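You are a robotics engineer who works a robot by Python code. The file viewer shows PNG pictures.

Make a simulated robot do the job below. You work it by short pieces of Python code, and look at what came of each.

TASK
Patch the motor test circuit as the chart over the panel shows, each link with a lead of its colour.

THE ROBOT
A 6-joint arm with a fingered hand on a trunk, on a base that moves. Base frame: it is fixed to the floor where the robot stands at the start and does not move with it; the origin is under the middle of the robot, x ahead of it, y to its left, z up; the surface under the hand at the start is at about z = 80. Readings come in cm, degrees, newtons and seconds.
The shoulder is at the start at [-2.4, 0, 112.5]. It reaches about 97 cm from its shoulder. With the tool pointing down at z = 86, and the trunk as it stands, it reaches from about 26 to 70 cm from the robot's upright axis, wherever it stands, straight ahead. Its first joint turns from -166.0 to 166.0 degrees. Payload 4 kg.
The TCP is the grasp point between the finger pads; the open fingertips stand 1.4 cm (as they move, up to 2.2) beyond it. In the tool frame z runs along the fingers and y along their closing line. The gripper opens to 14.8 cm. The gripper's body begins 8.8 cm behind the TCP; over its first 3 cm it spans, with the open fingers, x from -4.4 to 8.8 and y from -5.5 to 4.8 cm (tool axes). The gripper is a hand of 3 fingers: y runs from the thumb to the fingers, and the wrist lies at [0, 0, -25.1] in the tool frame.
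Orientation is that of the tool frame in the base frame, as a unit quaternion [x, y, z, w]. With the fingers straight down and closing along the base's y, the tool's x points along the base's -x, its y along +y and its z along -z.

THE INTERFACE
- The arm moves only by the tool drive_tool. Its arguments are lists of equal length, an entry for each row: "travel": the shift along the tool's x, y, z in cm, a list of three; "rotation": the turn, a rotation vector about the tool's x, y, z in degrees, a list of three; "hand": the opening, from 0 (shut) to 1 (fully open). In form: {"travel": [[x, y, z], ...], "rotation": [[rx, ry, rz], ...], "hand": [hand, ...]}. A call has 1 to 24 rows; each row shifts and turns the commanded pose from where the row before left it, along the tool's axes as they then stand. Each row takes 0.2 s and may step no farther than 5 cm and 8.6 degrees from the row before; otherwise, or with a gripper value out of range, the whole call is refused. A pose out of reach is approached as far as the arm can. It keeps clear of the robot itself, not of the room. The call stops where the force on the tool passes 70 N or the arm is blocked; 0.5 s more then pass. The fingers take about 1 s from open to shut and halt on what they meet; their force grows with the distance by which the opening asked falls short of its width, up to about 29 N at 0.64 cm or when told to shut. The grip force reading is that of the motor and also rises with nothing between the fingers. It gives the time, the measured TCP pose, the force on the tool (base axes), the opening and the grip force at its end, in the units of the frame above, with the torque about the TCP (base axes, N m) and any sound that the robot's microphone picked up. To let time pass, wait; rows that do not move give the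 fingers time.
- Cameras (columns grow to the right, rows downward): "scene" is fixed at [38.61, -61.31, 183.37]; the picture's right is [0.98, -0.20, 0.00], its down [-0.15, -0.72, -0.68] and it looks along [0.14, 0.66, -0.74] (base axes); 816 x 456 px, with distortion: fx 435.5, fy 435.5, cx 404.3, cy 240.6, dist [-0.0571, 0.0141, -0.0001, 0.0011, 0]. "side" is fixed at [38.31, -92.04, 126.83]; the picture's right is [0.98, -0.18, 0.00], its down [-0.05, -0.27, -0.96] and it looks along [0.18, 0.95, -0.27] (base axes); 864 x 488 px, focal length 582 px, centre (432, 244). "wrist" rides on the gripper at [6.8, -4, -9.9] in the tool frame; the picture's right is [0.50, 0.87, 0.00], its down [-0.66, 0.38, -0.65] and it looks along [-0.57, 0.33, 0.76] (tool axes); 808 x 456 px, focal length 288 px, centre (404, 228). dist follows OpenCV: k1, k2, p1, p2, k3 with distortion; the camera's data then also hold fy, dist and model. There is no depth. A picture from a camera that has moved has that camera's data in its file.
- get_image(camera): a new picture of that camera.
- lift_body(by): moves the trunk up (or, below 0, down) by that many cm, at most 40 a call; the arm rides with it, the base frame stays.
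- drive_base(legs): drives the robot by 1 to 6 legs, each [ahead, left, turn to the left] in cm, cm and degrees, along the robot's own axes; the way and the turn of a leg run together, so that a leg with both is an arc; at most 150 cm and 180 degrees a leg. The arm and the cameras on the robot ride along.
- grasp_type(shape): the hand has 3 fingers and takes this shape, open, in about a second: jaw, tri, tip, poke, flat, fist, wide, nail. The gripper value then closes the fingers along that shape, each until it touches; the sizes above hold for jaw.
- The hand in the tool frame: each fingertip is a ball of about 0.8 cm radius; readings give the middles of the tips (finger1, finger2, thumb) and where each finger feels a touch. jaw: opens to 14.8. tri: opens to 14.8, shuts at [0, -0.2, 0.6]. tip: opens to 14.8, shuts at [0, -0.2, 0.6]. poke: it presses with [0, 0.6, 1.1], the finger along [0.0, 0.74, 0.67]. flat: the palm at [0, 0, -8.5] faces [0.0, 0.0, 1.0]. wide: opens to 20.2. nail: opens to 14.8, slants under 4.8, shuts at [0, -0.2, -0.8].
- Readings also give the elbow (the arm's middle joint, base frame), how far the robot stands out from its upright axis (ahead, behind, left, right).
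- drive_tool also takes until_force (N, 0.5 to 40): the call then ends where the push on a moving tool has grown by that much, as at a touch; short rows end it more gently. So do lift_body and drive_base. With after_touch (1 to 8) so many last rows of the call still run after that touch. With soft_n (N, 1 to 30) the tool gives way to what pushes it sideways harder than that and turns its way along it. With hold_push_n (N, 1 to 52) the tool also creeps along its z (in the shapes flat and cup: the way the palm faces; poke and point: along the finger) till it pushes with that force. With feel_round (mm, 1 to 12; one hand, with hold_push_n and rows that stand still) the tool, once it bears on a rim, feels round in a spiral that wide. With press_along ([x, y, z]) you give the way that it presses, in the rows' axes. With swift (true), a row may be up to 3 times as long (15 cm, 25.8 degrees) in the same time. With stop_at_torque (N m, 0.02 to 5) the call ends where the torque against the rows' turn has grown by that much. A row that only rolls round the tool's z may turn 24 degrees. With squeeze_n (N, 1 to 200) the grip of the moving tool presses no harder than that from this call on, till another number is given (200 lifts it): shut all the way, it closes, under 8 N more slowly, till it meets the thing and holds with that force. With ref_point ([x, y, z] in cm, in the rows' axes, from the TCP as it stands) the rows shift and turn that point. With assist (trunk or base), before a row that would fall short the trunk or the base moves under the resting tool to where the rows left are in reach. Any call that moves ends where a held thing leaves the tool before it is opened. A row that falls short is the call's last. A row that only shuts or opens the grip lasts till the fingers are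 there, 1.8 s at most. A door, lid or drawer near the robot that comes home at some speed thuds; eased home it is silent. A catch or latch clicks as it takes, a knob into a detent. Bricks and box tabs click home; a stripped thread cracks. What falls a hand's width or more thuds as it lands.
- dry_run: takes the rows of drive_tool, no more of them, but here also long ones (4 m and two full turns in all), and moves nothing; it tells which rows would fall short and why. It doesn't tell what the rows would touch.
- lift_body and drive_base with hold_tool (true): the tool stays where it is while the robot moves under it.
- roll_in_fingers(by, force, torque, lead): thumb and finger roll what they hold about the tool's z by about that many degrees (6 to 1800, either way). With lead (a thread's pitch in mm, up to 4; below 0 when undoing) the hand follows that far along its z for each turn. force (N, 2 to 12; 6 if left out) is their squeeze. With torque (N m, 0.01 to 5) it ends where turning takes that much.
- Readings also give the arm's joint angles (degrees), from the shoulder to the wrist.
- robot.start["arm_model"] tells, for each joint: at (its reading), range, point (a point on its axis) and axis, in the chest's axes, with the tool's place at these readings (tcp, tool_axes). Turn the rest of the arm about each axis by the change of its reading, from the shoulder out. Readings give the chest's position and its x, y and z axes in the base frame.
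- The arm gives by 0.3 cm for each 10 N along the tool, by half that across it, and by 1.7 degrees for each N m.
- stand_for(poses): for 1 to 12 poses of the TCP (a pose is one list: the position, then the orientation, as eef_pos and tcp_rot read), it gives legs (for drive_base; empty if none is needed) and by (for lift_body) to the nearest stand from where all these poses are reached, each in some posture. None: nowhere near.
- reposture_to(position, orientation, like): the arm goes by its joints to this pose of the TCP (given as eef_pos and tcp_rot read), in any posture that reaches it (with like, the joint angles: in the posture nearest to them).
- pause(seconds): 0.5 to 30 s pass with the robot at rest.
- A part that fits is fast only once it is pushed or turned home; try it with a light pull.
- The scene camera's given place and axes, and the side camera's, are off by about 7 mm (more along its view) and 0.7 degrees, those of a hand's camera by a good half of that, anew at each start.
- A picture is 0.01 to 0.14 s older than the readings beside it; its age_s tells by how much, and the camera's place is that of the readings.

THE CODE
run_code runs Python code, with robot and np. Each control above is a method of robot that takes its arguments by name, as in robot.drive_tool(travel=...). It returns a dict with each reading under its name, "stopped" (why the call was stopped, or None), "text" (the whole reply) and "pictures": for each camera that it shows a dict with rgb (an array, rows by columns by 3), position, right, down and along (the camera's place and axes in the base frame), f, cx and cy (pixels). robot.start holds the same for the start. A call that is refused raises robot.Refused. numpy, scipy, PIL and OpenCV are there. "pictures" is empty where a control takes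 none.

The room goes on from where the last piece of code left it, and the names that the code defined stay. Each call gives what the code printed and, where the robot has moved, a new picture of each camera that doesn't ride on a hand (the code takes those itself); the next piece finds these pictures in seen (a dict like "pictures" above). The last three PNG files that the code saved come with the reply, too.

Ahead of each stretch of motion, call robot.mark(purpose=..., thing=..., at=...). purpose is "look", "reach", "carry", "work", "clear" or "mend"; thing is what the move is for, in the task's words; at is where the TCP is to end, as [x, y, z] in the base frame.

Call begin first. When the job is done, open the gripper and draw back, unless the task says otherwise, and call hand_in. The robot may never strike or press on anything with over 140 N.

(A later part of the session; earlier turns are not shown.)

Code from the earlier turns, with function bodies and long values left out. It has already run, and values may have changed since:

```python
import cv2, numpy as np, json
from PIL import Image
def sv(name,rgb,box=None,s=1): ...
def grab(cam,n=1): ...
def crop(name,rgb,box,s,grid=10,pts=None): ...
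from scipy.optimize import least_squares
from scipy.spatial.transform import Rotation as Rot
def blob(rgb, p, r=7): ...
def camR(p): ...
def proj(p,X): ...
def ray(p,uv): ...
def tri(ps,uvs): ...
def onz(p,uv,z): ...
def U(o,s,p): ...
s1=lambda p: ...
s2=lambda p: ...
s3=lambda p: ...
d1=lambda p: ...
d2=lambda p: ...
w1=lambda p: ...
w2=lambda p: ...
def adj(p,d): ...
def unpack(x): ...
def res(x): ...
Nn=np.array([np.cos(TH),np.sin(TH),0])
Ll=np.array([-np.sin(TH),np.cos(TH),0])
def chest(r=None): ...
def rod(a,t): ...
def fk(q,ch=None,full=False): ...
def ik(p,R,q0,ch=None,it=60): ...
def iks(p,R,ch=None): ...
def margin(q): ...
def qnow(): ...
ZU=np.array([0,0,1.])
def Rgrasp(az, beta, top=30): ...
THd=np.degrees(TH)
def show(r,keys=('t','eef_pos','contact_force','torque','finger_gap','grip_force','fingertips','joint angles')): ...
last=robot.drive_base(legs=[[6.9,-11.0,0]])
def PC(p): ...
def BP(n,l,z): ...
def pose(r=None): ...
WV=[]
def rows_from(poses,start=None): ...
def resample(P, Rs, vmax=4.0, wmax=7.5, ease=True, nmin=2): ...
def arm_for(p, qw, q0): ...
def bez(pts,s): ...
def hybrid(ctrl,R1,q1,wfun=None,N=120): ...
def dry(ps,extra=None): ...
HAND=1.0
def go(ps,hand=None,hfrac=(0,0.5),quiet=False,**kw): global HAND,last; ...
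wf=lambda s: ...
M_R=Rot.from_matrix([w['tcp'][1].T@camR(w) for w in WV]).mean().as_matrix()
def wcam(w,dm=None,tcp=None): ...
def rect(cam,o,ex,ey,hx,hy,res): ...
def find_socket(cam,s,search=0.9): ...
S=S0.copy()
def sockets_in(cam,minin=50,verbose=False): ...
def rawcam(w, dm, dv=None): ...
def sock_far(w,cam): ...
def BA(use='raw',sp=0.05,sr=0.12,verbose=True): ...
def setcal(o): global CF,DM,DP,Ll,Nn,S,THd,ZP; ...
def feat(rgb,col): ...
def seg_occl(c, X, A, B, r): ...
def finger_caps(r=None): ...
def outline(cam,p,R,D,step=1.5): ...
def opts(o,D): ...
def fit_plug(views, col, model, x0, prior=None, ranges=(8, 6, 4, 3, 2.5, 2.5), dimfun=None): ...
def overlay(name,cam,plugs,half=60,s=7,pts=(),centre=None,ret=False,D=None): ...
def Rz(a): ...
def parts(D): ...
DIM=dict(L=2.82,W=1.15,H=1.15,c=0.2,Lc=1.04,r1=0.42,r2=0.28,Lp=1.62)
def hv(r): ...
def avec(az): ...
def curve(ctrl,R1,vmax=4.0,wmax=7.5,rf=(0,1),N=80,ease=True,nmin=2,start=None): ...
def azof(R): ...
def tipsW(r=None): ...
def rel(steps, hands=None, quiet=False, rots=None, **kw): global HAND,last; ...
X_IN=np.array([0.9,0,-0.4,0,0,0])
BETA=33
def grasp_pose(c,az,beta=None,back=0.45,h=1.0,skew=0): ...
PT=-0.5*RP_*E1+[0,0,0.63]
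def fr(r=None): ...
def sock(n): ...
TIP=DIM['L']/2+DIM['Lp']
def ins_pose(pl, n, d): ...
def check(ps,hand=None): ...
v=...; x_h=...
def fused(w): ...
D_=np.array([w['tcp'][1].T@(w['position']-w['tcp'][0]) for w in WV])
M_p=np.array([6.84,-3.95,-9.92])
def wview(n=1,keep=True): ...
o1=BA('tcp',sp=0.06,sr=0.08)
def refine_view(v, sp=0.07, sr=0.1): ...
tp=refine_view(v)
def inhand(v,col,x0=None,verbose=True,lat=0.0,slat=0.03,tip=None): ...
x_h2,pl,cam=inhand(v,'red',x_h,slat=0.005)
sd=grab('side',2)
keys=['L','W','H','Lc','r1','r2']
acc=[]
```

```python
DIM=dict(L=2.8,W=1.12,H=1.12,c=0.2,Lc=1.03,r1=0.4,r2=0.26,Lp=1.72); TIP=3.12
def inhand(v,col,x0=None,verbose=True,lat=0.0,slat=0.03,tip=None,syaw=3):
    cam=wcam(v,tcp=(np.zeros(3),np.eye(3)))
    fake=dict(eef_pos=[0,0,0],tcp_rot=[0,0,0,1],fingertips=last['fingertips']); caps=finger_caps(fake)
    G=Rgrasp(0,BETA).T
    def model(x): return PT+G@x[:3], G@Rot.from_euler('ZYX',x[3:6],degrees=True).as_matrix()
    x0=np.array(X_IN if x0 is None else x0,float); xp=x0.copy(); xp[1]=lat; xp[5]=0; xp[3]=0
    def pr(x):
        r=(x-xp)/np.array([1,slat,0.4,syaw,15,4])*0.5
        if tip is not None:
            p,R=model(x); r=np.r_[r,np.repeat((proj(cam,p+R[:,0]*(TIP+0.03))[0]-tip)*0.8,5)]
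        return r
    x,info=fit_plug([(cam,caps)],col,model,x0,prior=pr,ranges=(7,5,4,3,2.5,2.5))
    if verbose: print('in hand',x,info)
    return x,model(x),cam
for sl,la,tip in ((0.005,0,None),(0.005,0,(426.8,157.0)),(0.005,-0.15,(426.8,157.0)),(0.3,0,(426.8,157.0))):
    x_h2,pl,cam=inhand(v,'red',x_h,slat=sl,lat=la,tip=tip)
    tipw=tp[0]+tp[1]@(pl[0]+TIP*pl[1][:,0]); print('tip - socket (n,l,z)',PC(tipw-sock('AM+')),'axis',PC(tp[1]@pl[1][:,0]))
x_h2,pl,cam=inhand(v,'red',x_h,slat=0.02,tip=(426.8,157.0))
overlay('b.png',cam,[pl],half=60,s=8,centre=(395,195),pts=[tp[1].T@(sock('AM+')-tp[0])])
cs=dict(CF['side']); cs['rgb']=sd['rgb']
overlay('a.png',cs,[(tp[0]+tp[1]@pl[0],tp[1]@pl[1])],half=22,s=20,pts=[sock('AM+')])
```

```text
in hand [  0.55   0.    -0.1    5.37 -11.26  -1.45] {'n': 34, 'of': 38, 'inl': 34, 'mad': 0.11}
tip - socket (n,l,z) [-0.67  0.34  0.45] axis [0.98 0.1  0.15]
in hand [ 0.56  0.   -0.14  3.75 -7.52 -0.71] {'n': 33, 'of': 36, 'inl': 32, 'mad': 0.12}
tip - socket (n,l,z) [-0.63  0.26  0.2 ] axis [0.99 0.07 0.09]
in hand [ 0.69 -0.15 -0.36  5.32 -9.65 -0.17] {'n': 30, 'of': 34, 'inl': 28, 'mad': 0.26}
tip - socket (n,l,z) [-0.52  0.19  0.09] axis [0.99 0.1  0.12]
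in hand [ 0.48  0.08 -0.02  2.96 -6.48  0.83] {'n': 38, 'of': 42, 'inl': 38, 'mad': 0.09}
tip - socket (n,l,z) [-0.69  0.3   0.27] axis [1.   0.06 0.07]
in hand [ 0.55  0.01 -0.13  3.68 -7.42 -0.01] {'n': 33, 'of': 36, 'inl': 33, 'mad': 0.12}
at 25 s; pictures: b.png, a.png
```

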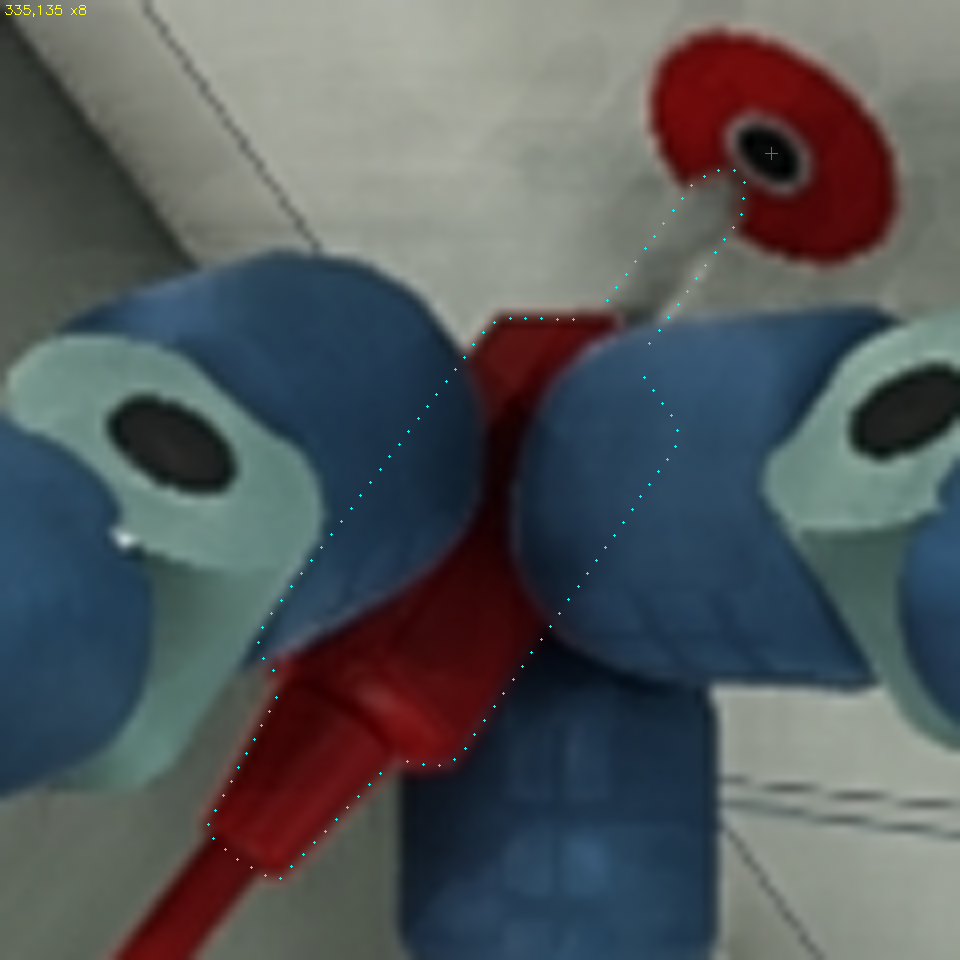

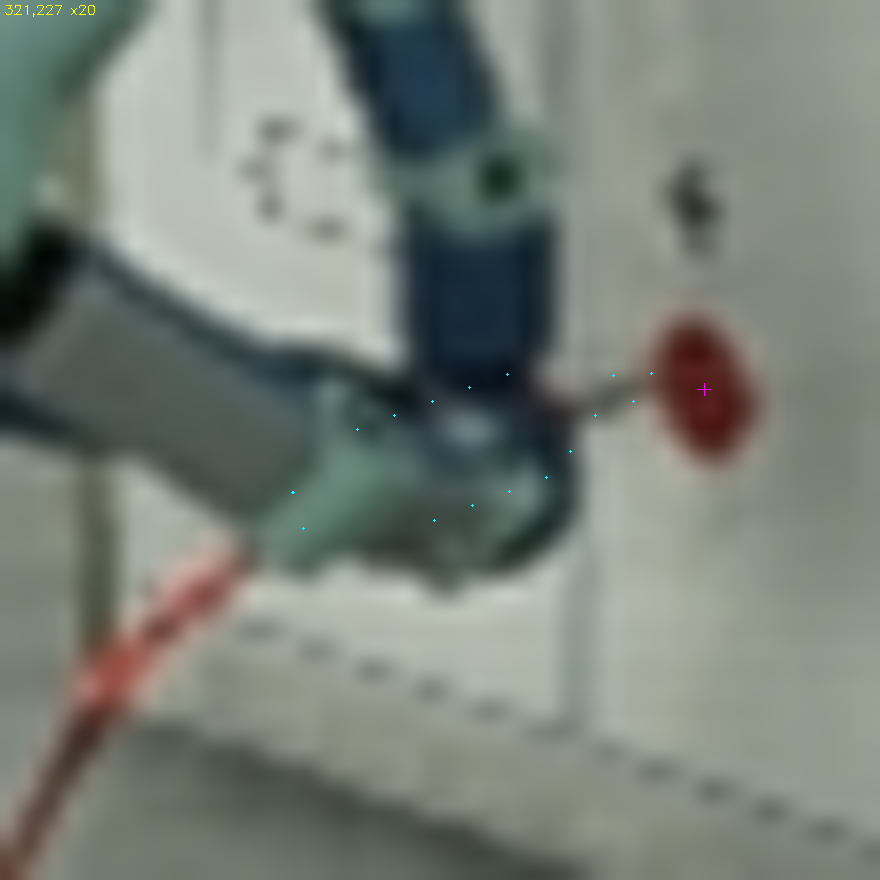

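```python
def goto(ps,start,hand=None,**kw):
    global last,HAND
    tr,ro=rows_from(ps,start); hs=[HAND]*len(ps) if hand is None else list(hand)
    last=robot.drive_tool(travel=tr,rotation=ro,hand=[float(h) for h in hs],**kw); HAND=hs[-1]; show(last); return last
robot.mark(purpose='work',thing='red lead, first plug into AMMETER +',at=ins_pose(pl,'AM+',-1.72)[0].tolist())
ps=[ins_pose(pl,'AM+',d) for d in (0.5,0.25,0.0,-0.2,-0.4,-0.6,-0.8)]
goto(ps,tp,until_force=2.5); print(fr())
v=wview(1); v['sock']=sockets_in(wcam(v),minin=50,verbose=True); tp=refine_view(v)
x_h,pl2,cam=inhand(v,'red',x_h2)
tipw=tp[0]+tp[1]@(pl2[0]+TIP*pl2[1][:,0]); print('tip - socket (n,l,z)',PC(tipw-sock('AM+')),'axis',PC(tp[1]@pl2[1][:,0]))
overlay('b.png',cam,[pl2],half=60,s=8,centre=(395,195),pts=[tp[1].T@(sock('AM+')-tp[0])])
```

```text
stopped: stopped in row 7: the force on the tool changed by as much as was asked; the commanded pose now lies on the row's line, as far along as the tool got | t=26.9 eef_pos=[43.16, 45.87, 87.82] contact_force=[0.3, 1.0, 0.0] torque=[0.03, 0.03, 0.01] finger_gap=1.31 grip_force=3.1 fingertips=[[0.75, 0.42, 0.29], [-1.18, 0.71, 0.55], [0.05, -1.42, 0.51]] joint angles=[-63.7, 48.9, 0.0, 98.4, 61.3, -33.8, 20.3]
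    ['touch: [-, [-0.91, 0.16, 0.51], [-0.28, -0.9, 0.58]]', "joints allow a turn about the tool's z of: [150.0, -190.0]", "stopped in row 7: the force on the tool changed by as much as was asked; the commanded pose now lies on the row's line, as far along as the tool got"]
(array([0.86, 1.38, 1.42]), array([0.29, 0.55, 0.51]))
A+ [725.5 331.3] r 0.952 72 off l,z [ 0.11 -0.15]
A- [713.6 367.5] r 0.948 72 off l,z [ 0.11 -0.14]
A1 [704.6 393.8] r 0.942 66 off l,z [ 0.12 -0.14]
A2 [698.8 411.5] r 0.935 58 off l,z [ 0.11 -0.14]
view shift [-0.01 -0.04  0.15  0.03 -0.    0.03] res px 0.12
in hand [  0.52   0.03  -0.16   5.62 -11.5   -2.02] {'n': 29, 'of': 34, 'inl': 29, 'mad': 0.07}
tip - socket (n,l,z) [0.49 0.15 0.25] axis [1.   0.03 0.07]
at 27 s; pictures: scene, side, b.png
```

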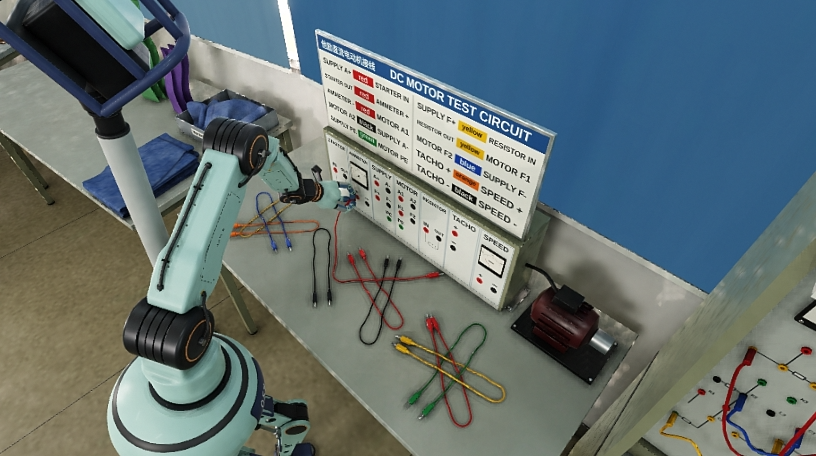

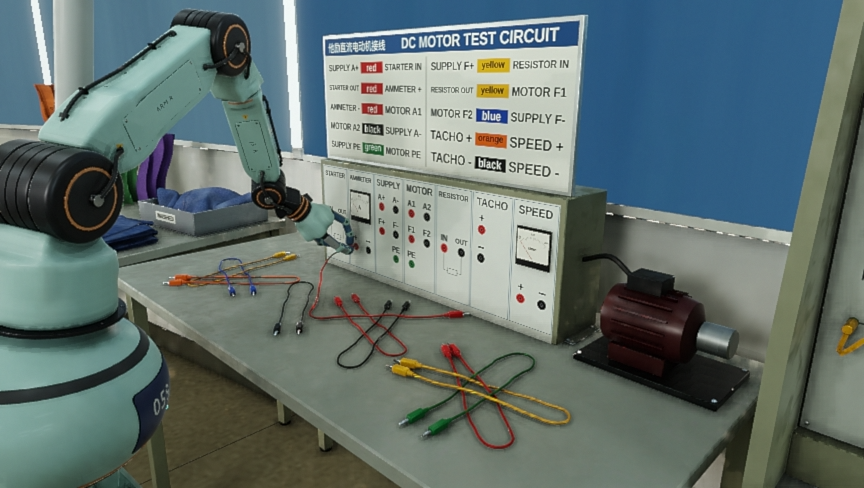

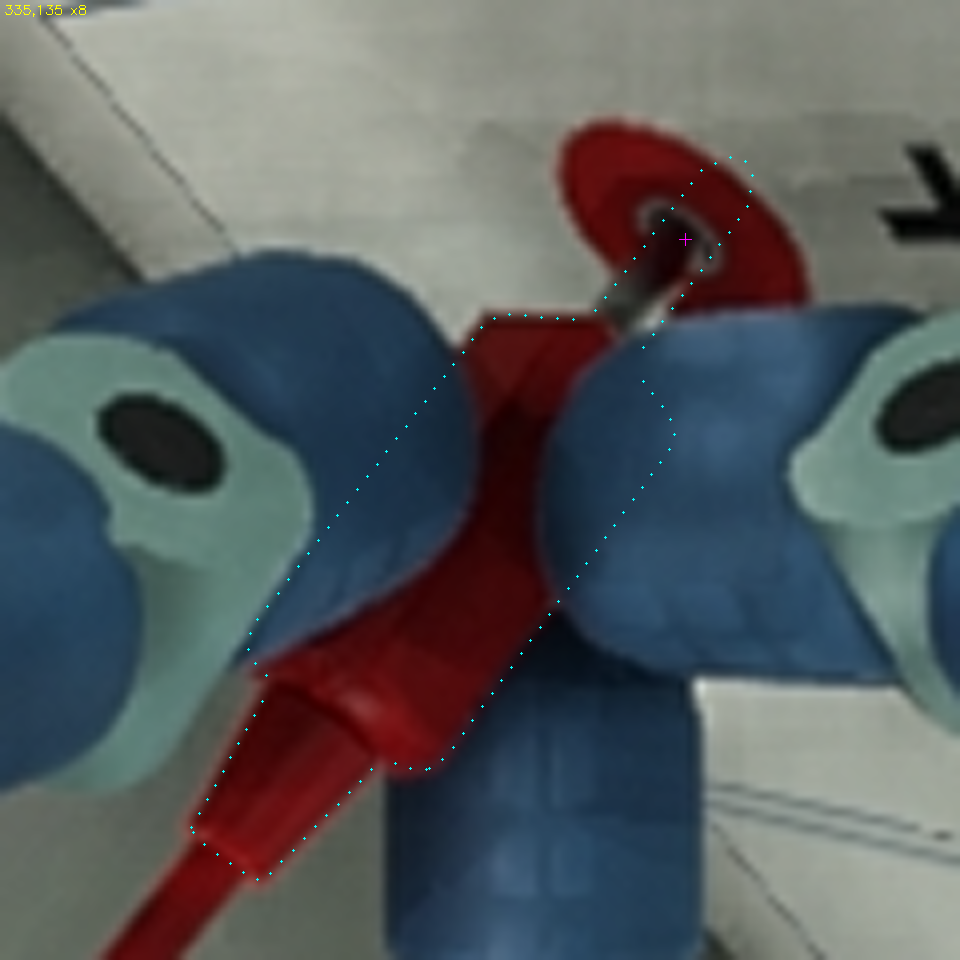

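```python
def status(col,n,x0,show_=True):
    global v,tp,pl2,x_h
    v=wview(1,keep=False); v['sock']=sockets_in(wcam(v),minin=50); tp=refine_view(v)
    x_h,pl2,cam=inhand(v,col,x0)
    fw=tp[0]+tp[1]@(pl2[0]+1.4*pl2[1][:,0]); print('front face - socket (n,l,z)',PC(fw-sock(n)),'axis',PC(tp[1]@pl2[1][:,0]),'TCP-socket',PC(tp[0]-sock(n)))
    if show_: overlay('b.png',cam,[pl2],half=60,s=7,centre=(395,195),pts=[tp[1].T@(sock(n)-tp[0])])
rel([0.2*Nn]*8,until_force=10,squeeze_n=11); print(fr(),PC(np.array(last['contact_force'])))
status('red','AM+',x_h2)
```

```text
stopped: stopped in row 8: the force on the tool changed by as much as was asked; the commanded pose now lies on the row's line, as far along as the tool got | t=29.0 eef_pos=[43.95, 46.45, 88.08] contact_force=[-3.2, -2.2, 2.0] torque=[0.03, -0.04, -0.01] finger_gap=1.28 grip_force=10.7 fingertips=[[0.22, 0.25, 0.02], [-1.11, 0.8, 0.53], [-0.01, -1.23, 0.48]] joint angles=[-63.2, 49.5, 0.0, 96.6, 62.3, -33.0, 18.6]
    ['touch: [[0.07, 0.05, 0.93], [-0.75, 0.1, 0.49], [-0.16, -0.78, 0.52]]', "joints allow a turn about the tool's z of: [150.0, -190.0]", "stopped in row 8: the force on the tool changed by as much as was asked; the commanded pose now lies on the row's line, as far along as the tool got"]
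(array([0.33, 1.37, 1.23]), array([0.02, 0.53, 0.48])) [-3.88  0.    2.  ]
view shift [-0.05 -0.12 -0.01 -0.02 -0.05 -0.03] res px 0.09
in hand [  0.42   0.01  -0.13   8.37 -13.46  -0.64] {'n': 24, 'of': 36, 'inl': 24, 'mad': 0.12}
front face - socket (n,l,z) [-0.41  0.13  0.29] axis [0.99 0.08 0.11] TCP-socket [-2.18  0.04  1.32]
at 29 s; pictures: scene, side, b.png
```

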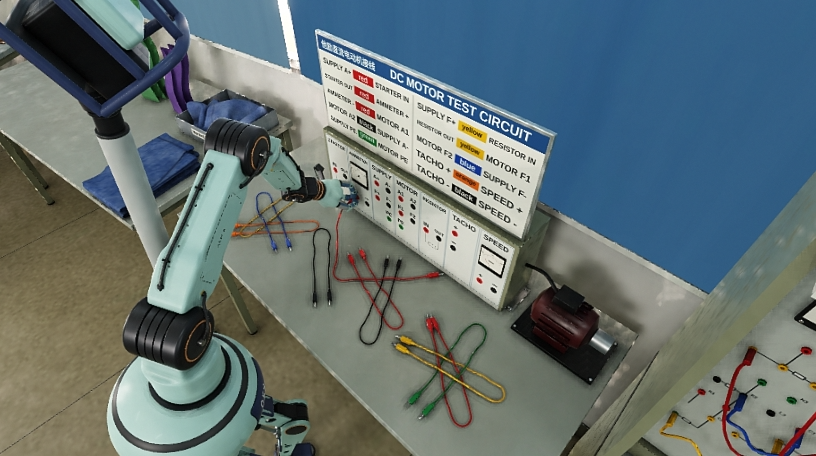

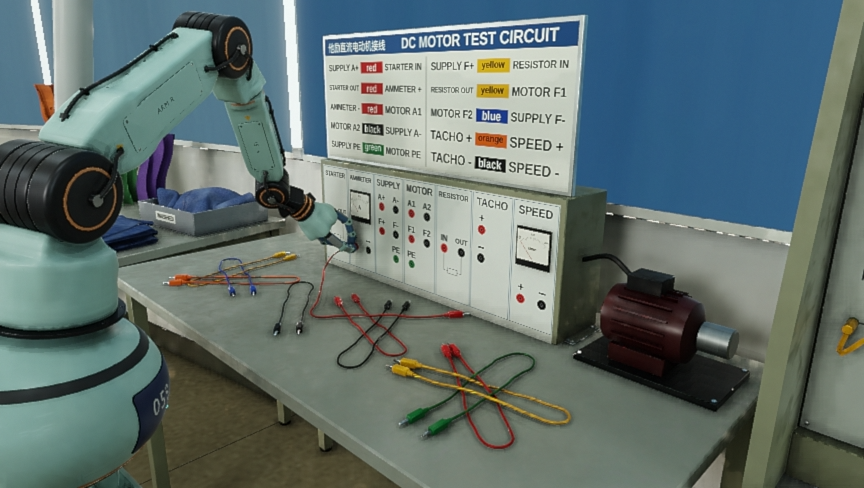

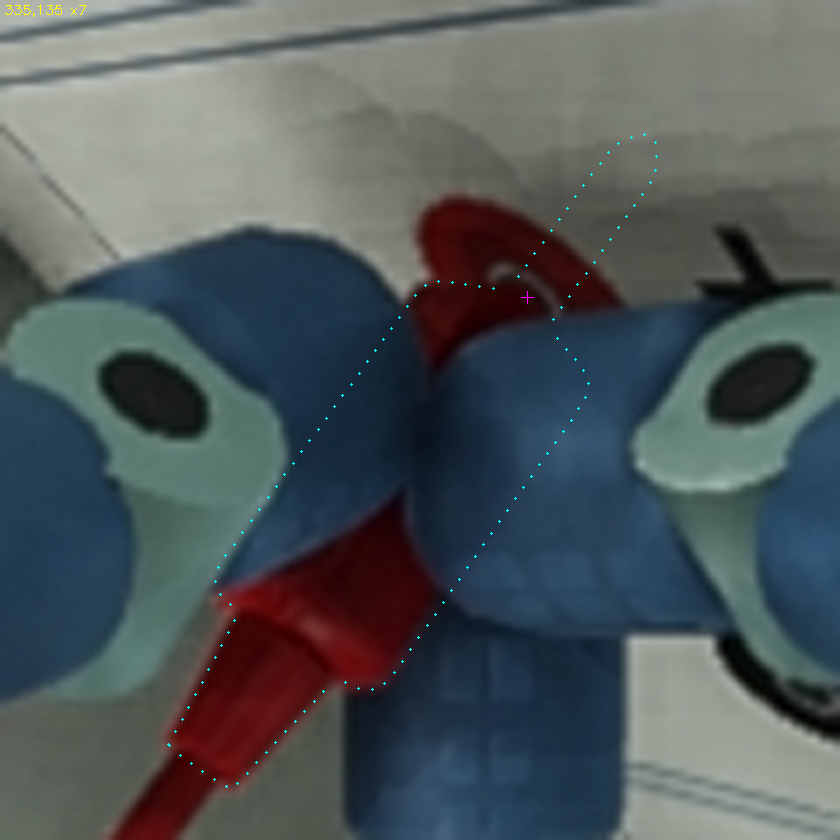

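```python
def Rin(yaw=0,pitch=0,roll=0): return Rz(THd)@Rot.from_euler('ZYX',[yaw,pitch,roll],degrees=True).as_matrix()
def depth_fit(v,tp,col,n,d0=0.2,caps=None,sa=1.0,show_=True,name='b.png'):
    cam=wcam(v,tcp=tp); s=sock(n)
    def model(x):
        R=Rin(x[1],x[2],x[3]); return s+x[4]*Ll+x[5]*ZU-R[:,0]*(x[0]+1.4),R
    caps=finger_caps() if caps is None else caps
    x,info=fit_plug([(cam,caps)],col,model,[d0,0,0,0,0,0],prior=lambda x:x[1:]/np.array([sa,sa,8,0.02,0.02])*0.5,ranges=(7,5,4,3,2.5,2.5))
    print('gap, yaw, pitch, roll, dl, dz',x,info)
    if show_: overlay(name,cam,[model(x)],half=60,s=7,pts=[s])
    return x
x=depth_fit(v,tp,'red','AM+')
sd=grab('side',2); cs=dict(CF['side']); cs['rgb']=sd['rgb']
overlay('a.png',cs,[(sock('AM+')-(1.4+x[0])*Nn,Rin())],half=22,s=18,pts=[sock('AM+')])
```

```text
gap, yaw, pitch, roll, dl, dz [ 0.4   0.74  0.46  0.25 -0.01  0.01] {'n': 25, 'of': 31, 'inl': 24, 'mad': 0.11}
at 29 s; pictures: b.png, a.png
```

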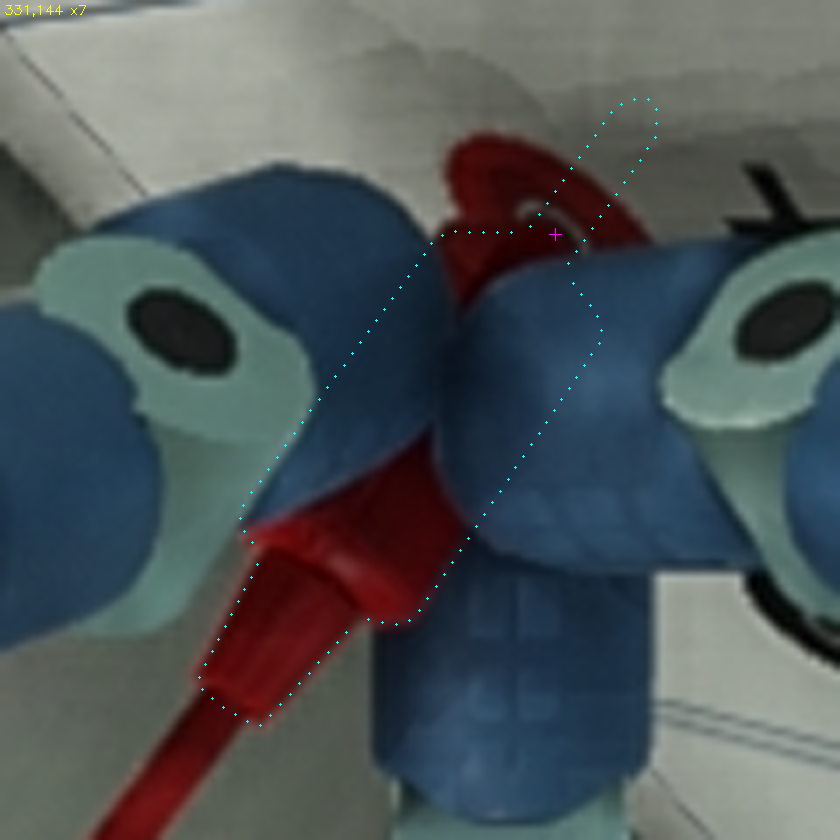

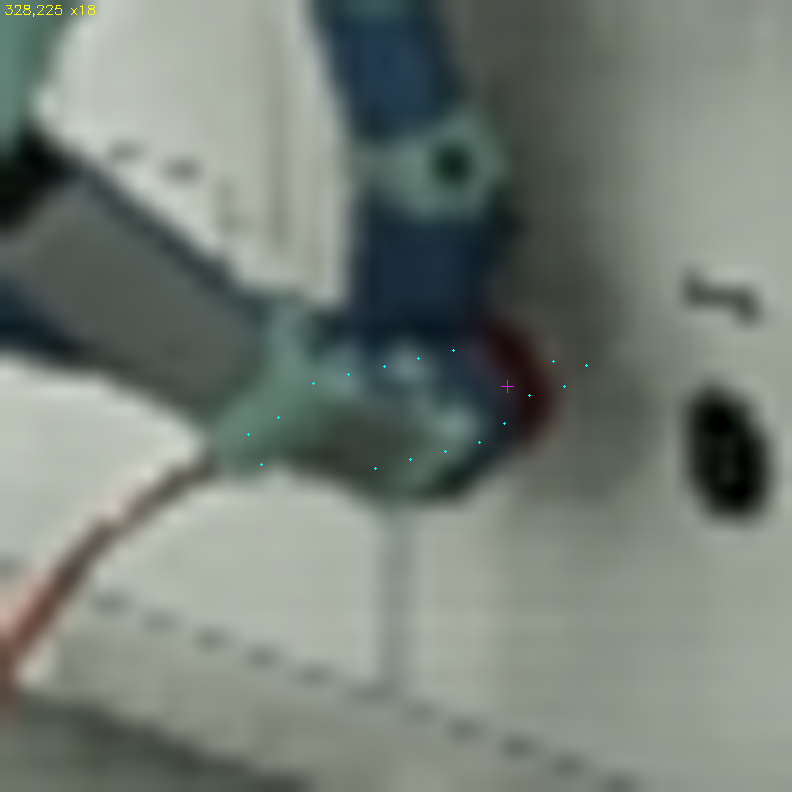

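```python
def status(col,n,d0=0.2,show_=True):
    global v,tp
    v=wview(1,keep=False); v['sock']=sockets_in(wcam(v),minin=50); tp=refine_view(v)
    print('TCP-socket',PC(tp[0]-sock(n)),'F(n,l,z)',PC(np.array(last['contact_force'])),'r',fr()[0])
    return depth_fit(v,tp,col,n,d0,show_=show_)
rel([0.15*Nn]*6,until_force=15)
x=status('red','AM+')
```

```text
stopped: None | t=30.6 eef_pos=[44.29, 46.58, 88.15] contact_force=[-9.4, -6.7, 0.8] torque=[0.0, 0.07, -0.05] finger_gap=1.27 grip_force=10.8 fingertips=[[0.17, 0.1, 0.0], [-1.17, 0.5, 0.54], [-0.01, -1.23, 0.48]] joint angles=[-63.0, 49.9, 0.0, 95.4, 63.4, -32.3, 17.0]
    ['touch: [[0.02, -0.21, 0.84], [-0.84, 0.13, 0.53], [-0.19, -0.85, 0.61]]', "joints allow a turn about the tool's z of: [150.0, -190.0]", 'heard: snap']
view shift [-0.05 -0.02 -0.04 -0.01 -0.01  0.05] res px 0.06
TCP-socket [-1.75  0.05  1.38] F(n,l,z) [-11.54  -0.19   0.8 ] r [0.2  1.27 1.23]
gap, yaw, pitch, roll, dl, dz [ 0.14 -0.15 -0.03 -0.94 -0.    0.  ] {'n': 18, 'of': 23, 'inl': 18, 'mad': 0.09}
at 31 s; pictures: scene, side, b.png
```

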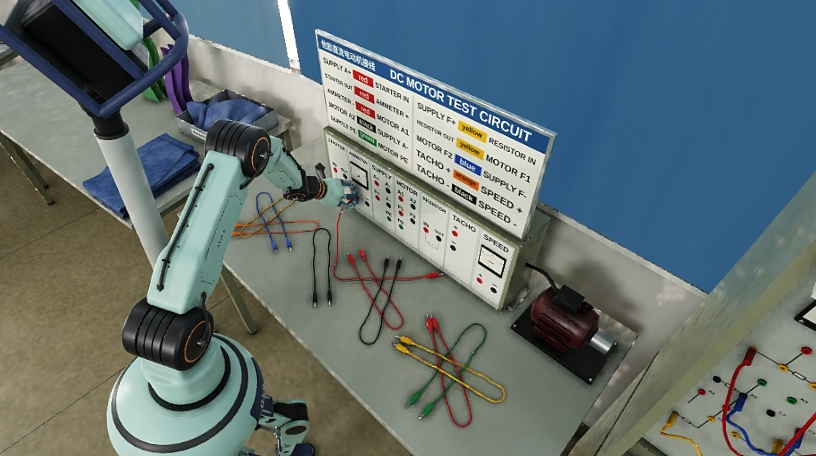

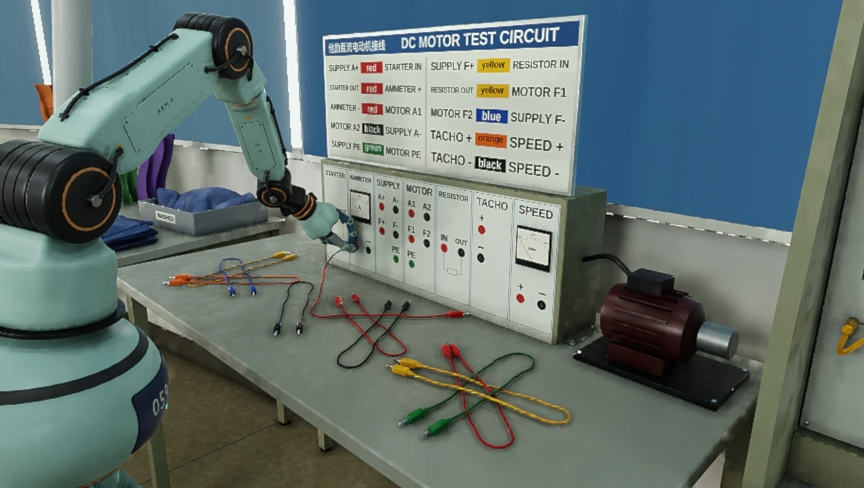

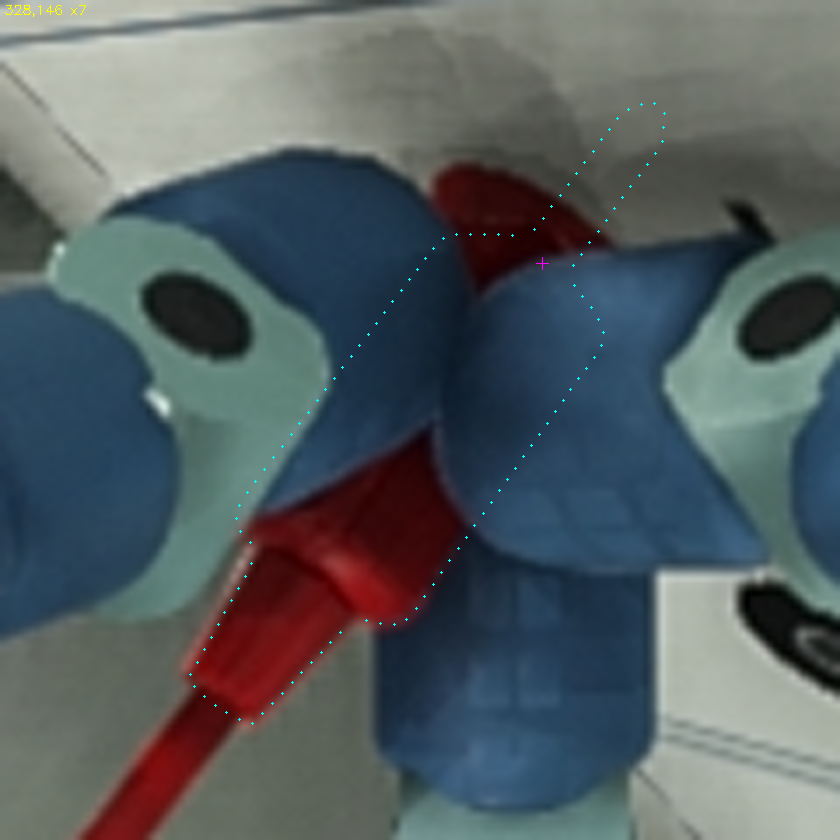

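```python
rel([-0.3*Nn,-0.25*Nn,[0,0,0],[0,0,0]]); print(PC(np.array(last['mean force'])))
x=status('red','AM+',show_=False)
sc=grab('scene',2); sd=grab('side',2)
crop('a.png',sc['rgb'],(300,230,480,350),7); crop('c.png',sd['rgb'],(295,270,490,380),7)
```

```text
stopped: None | t=31.7 eef_pos=[44.09, 46.56, 88.03] contact_force=[-2.5, -0.8, 1.2] torque=[0.02, 0.0, 0.0] finger_gap=1.34 grip_force=10.6 fingertips=[[0.31, 0.2, 0.01], [-1.07, 0.63, 0.44], [-0.01, -1.23, 0.48]] joint angles=[-63.1, 49.8, 0.0, 95.9, 62.7, -32.8, 18.0]
    ['mean force: [-2.68, -0.93, 1.23]', 'touch: [[0.12, -0.21, 0.92], [-0.9, 0.17, 0.47], [-0.25, -0.87, 0.48]]', "joints allow a turn about the tool's z of: [150.0, -190.0]"]
[-2.73  0.75  1.23]
view shift [-0.05 -0.07  0.1   0.   -0.02  0.02] res px 0.09
TCP-socket [-1.86  0.06  1.32] F(n,l,z) [-2.51  0.76  1.2 ] r [0.37 1.24 1.23]
gap, yaw, pitch, roll, dl, dz [ 0.14 -0.12  0.02 -1.11 -0.    0.  ] {'n': 18, 'of': 28, 'inl': 18, 'mad': 0.11}
at 32 s; pictures: scene, side, a.png, c.png
```

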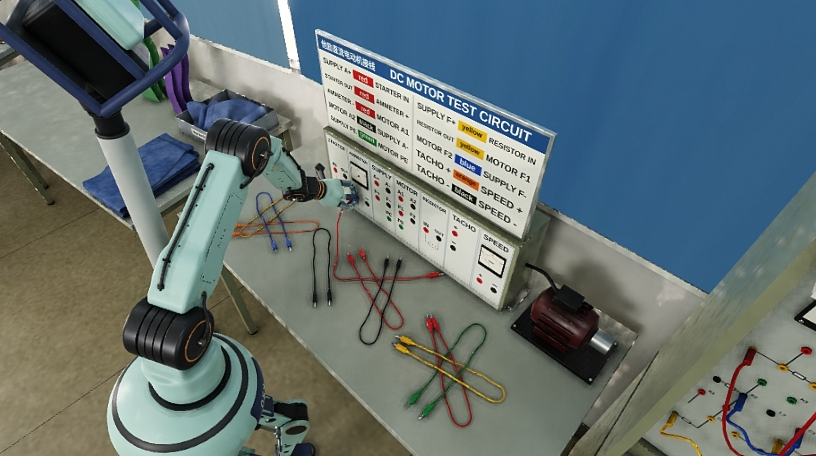

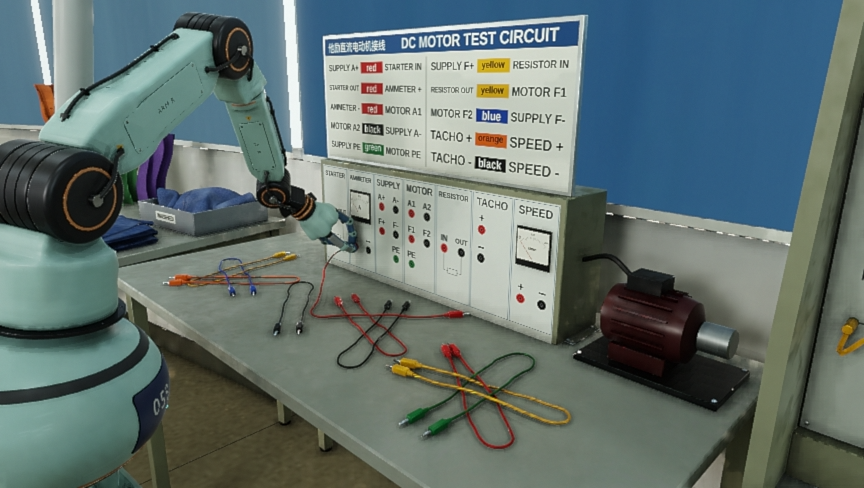

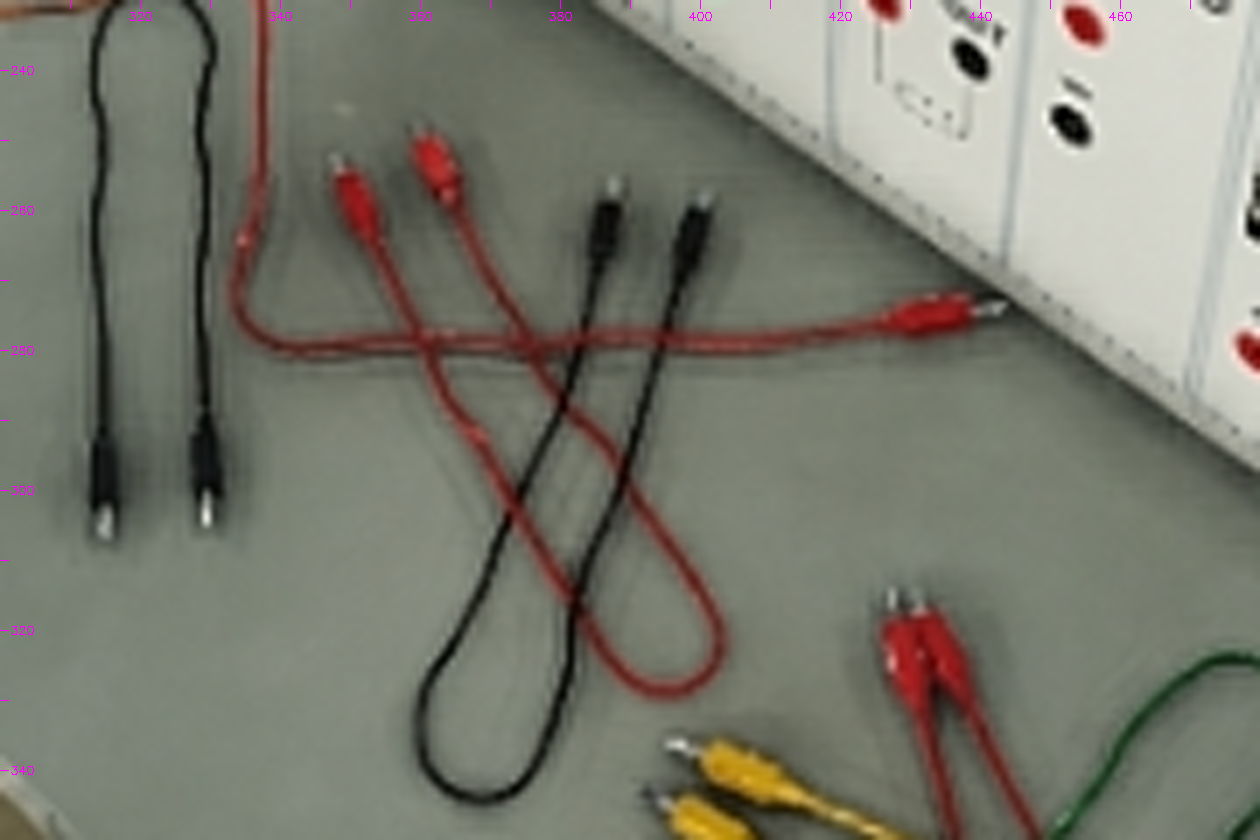

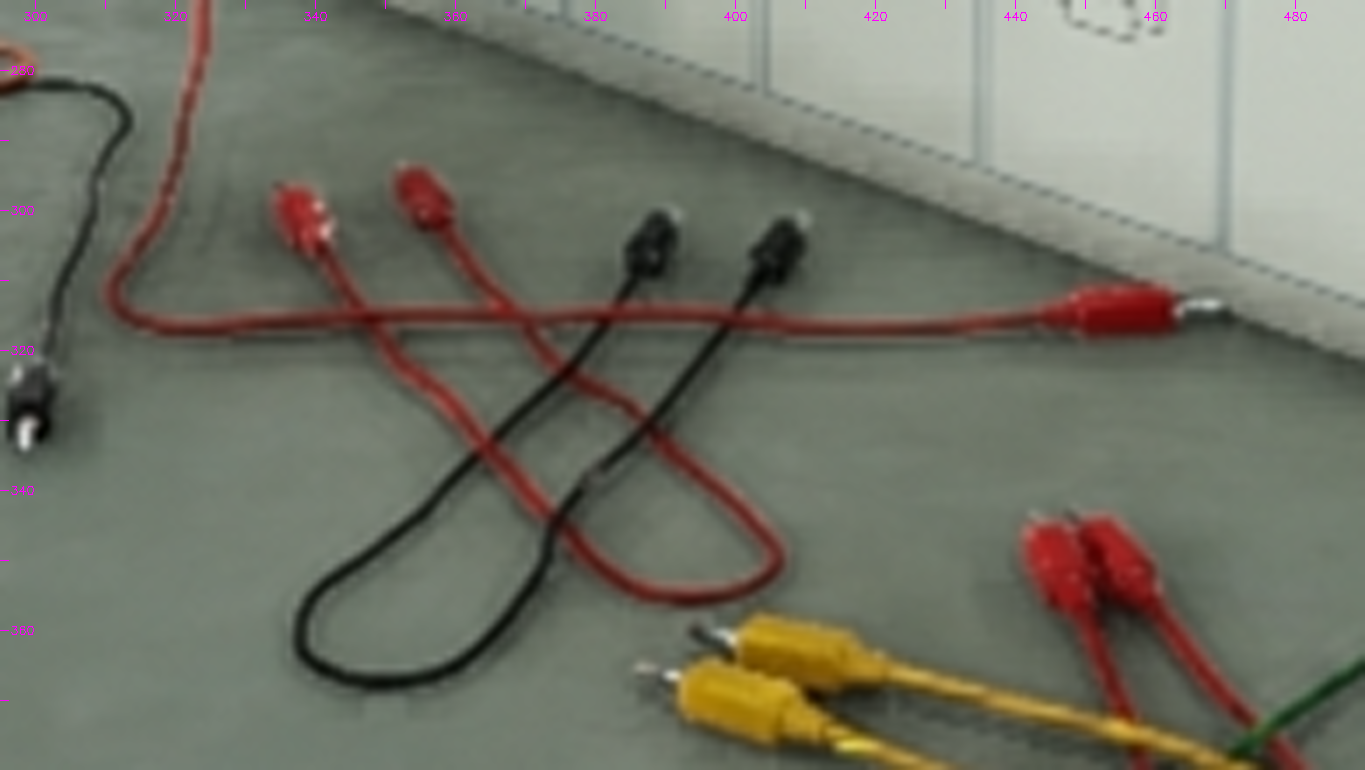

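```python
rel([-0.4*Nn,[0,0,0],[0,0,0]]); print(PC(np.array(last['mean force'])))
x=status('red','AM+',show_=False)
def fixed():
    out=[]
    for c in ('scene','side'):
        q=dict(CF[c]); q['rgb']=grab(c,2)['rgb']; out.append(q)
    return out
def locate(col,c0,az0,fx=None,name='a.png',rng=(3,2.5,2,2)):
    fx=fx or fixed()
    x,info=fit_plug([(q,None) for q in fx],col,lambda x:(np.r_[x[:2],ZP],Rz(x[2])),np.r_[c0[:2],az0],ranges=rng,prior=lambda x:(x[2]-az0)/8)
    c=np.r_[x[:2],ZP]; print('plug at',c,'panel',PC(c),'az',round(x[2],1),'rel',round((x[2]-THd+180)%360-180,1),info)
    if name: Image.fromarray(np.hstack([overlay('',q,[(c,Rz(x[2]))],half=24,s=10,ret=True) for q in fx])).save(name)
    return c,x[2]
def from_px(cam,body,tip):
    c=onz(CF[cam],body,ZP); t=onz(CF[cam],tip,ZP); return c,np.degrees(np.arctan2(*(t-c)[1::-1]))
c,az=from_px('scene',(300+940/7,230+313/7),(300+1008/7,230+306/7)); c,az=locate('red',c,az)
# rough body model for clearance checks
def hand_spheres(r=2.0):
    Sx=[]
    for a in (30,150,-90):
        e=np.array([np.cos(np.radians(a)),np.sin(np.radians(a)),0]); ch=[(r,0.6,0.85),(r+1.15,-1.45,1.05),(3.7+0.55*r,-4.25,1.1),(3.6,-8.8,1.2)]
        for A,B in zip(ch[:-1],ch[1:]):
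            for t in np.linspace(0,1,4)[:-1]:
                w=np.array(A)*(1-t)+np.array(B)*t; Sx.append(np.r_[e*w[0]+[0,0,w[1]],w[2]])
        Sx.append(np.r_[e*3.3+[0,0,-10.3],1.7])
    Sx+=[[0,0,-12,4.2],[0,0,-16,3.8],[0,0,-20,4.5],[0,0,-25.1,6.7],[5.3,-3.05,-11,0.8],[7.6,-4.4,-10.9,2.0]]
    return np.array(Sx,float)
DONE={'AM+':'red'}
def clear(ps,r=2.0,skip=(),verbose=True):
    H=hand_spheres(r); best={'panel':99,'table':99,'plugs':99}; who={}
    for i,(p,R) in enumerate(ps):
        X=p+H[:,:3]@R.T; n,l,z=X@Nn,X@Ll,X[:,2]
        d=np.linalg.norm(np.c_[np.maximum(DP-n,0),np.maximum(np.maximum(l-28.5,-46.5-l),0),np.maximum(z-142,0)],axis=1)-H[:,3]
        cand={'panel':(d.min(),d.argmin()),'table':((z-80-H[:,3]).min(),(z-H[:,3]).argmin())}
        for nm in DONE:
            if nm in skip: continue
            s=sock(nm); u=np.clip((s-X)@Nn,0,4.2); dd=np.linalg.norm(X-(s-u[:,None]*Nn),axis=1)-H[:,3]-0.75
            if dd.min()<cand.get('plugs',(99,))[0]: cand['plugs']=(dd.min(),(nm,int(dd.argmin())))
        for k,(dv,w) in cand.items():
            if dv<best[k]: best[k]=round(float(dv),1); who[k]=(i,w)
    if verbose: print('clearance',best,who)
    return best
pg,Rg=grasp_pose(c,az); clear([(pg,Rg)]); print([np.round(q) for q in iks(pg,Rg) if margin(q)>0])
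```

```text
stopped: None | t=32.8 eef_pos=[44.1, 46.52, 88.02] contact_force=[2.7, 2.3, -0.1] torque=[0.07, 0.0, -0.01] finger_gap=1.23 grip_force=10.5 fingertips=[[0.38, 0.32, 0.21], [-1.16, 0.71, 0.53], [-0.01, -1.23, 0.48]] joint angles=[-63.2, 49.7, 0.0, 96.4, 62.1, -33.1, 18.8]
    ['mean force: [2.93, 2.73, 1.48]', 'touch: [[0.2, 0.09, 1.07], [-0.86, 0.22, 0.46], [-0.17, -0.71, 0.53]]', "joints allow a turn about the tool's z of: [150.0, -190.0]"]
[3.96 0.59 1.48]
view shift [-0.04 -0.   -0.01  0.01 -0.    0.02] res px 0.06
TCP-socket [-2.01  0.06  1.26] F(n,l,z) [ 3.53  0.36 -0.1 ] r [0.5  1.36 1.23]
gap, yaw, pitch, roll, dl, dz [ 0.18 -0.08 -0.03  1.43 -0.    0.  ] {'n': 20, 'of': 28, 'inl': 20, 'mad': 0.11}
plug at [63.65 15.39 80.6 ] panel [ 61.15 -23.41  80.6 ] az -1.5 rel -36.0 {'n': 46, 'of': 46, 'inl': 46, 'mad': 0.21}
clearance {'panel': 1.8, 'table': -0.0, 'plugs': 23.0} {'panel': (0, np.int64(0)), 'table': (0, np.int64(10)), 'plugs': (0, ('AM+', 33))}
[array([-34.,  53., 106.,  44., -49.,  45.]), array([ -34.,   53.,  106., -136.,   49., -135.])]
at 33 s; pictures: scene, side, a.png
```

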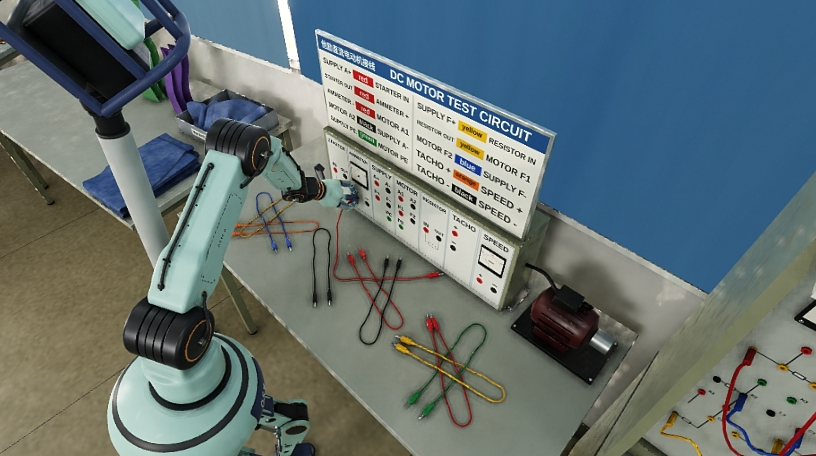

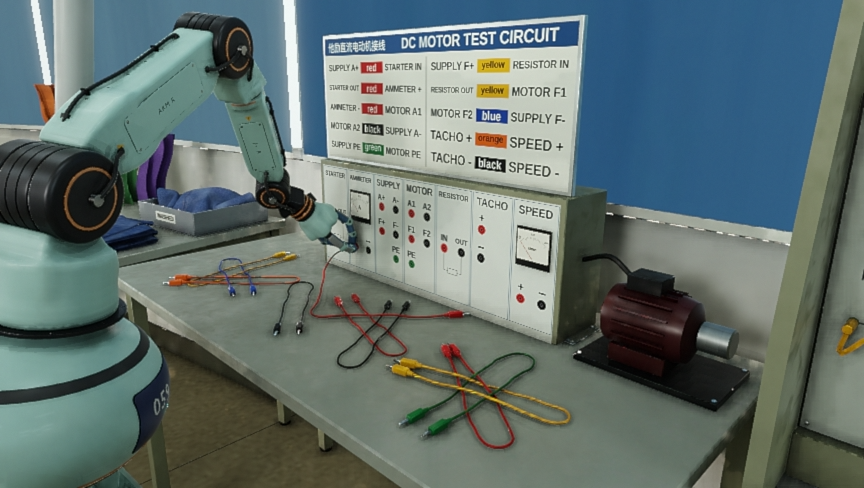

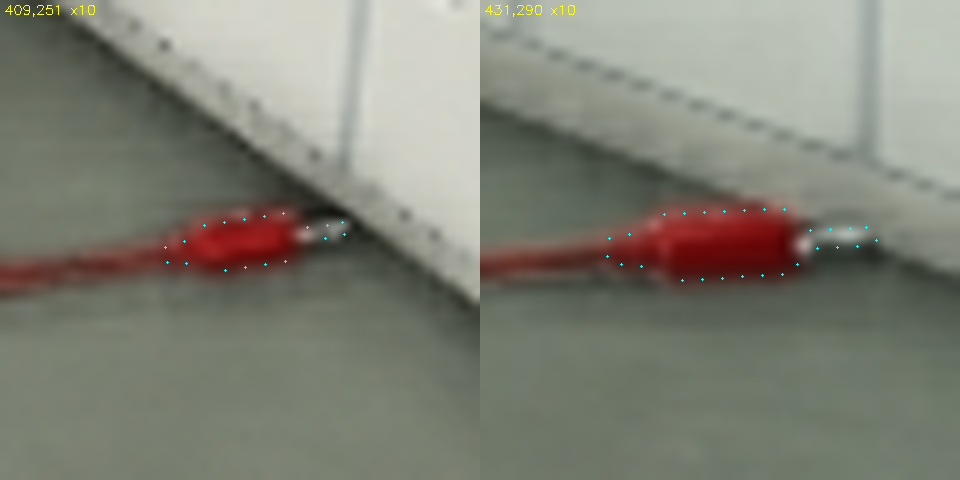

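```python
def release_to(pend,Rend,via=None,hand=None,lift=7,vmax=4.0,rf=(0.1,0.85),dry_only=False,thing='',skip=()):
    p,R=pose(); back=-R[:,2]
    ps=[(p,R),(p+0.8*back,R)]
    ctrl=[p+lift*1.3*back]+(via if via is not None else [pend+[0,0,8]-5*np.r_[Rend[:2,2],0]])+[pend]
    ps+=curve(ctrl,Rend,vmax=vmax,rf=rf,start=ps[-1]); o=check(ps); cl=clear(ps[3:],skip=skip)
    return ps,o,cl
R_OPEN=2.0
pre=pg+[0,0,1.5]-0.3*avec(az)
ps,o,cl=release_to(pre,Rg,via=[BP(53,-14,93),pre+[0,0,5]-3*avec(az)])
robot.mark(purpose='clear',thing='red lead, first plug',at=ps[3][0].tolist())
def run_release(ps,thing,at,r=R_OPEN):
    robot.mark(purpose='reach',thing=thing,at=list(map(float,at)))
    return go(ps,[hv(r)]*len(ps))
if o[:,6].max()<0.1 and o[:,7].min()>3 and cl['panel']>1.2:
    run_release(ps,'red lead, second plug',pg)
    v=wview(1); v['sock']=sockets_in(wcam(v)); tp=refine_view(v); cam=wcam(v,tcp=tp); caps=finger_caps()
    x,info=fit_plug([(cam,caps)],'red',lambda x:(np.r_[x[:2],ZP],Rz(x[2])),np.r_[c[:2],az],ranges=(12,8,6,4,3,2.5)); print(x,info)
    overlay('b.png',cam,[(np.r_[x[:2],ZP],Rz(x[2]))],half=80,s=5)
```

```text
rows 14 end [-35.  51. 108.  45. -49.  44.] max err 0.01 min margin 25.0 min|j6| 33.0 max step 6.0
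clearance {'panel': 2.0, 'table': 1.5, 'plugs': 2.4} {'panel': (10, np.int64(0)), 'table': (10, np.int64(10)), 'plugs': (0, ('AM+', 20))}
stopped: None | t=37.0 eef_pos=[62.76, 15.22, 83.49] contact_force=[0.6, 0.4, 0.0] torque=[0.01, -0.03, -0.01] finger_gap=2.67 grip_force=0.1 fingertips=[[1.86, 1.03, 0.6], [-1.81, 1.01, 0.7], [-0.01, -2.08, 0.44]] joint angles=[-34.5, 50.9, 0.0, 108.0, 45.2, -48.3, 43.4]
    ["joints allow a turn about the tool's z of: [120.0, -210.0]"]
view shift [ 0.02  0.04  0.07 -0.01 -0.    0.01] res px 0.03
[63.7  15.56  0.2 ] {'n': 37, 'of': 38, 'inl': 37, 'mad': 0.11}
at 37 s; pictures: scene, side, b.png
```

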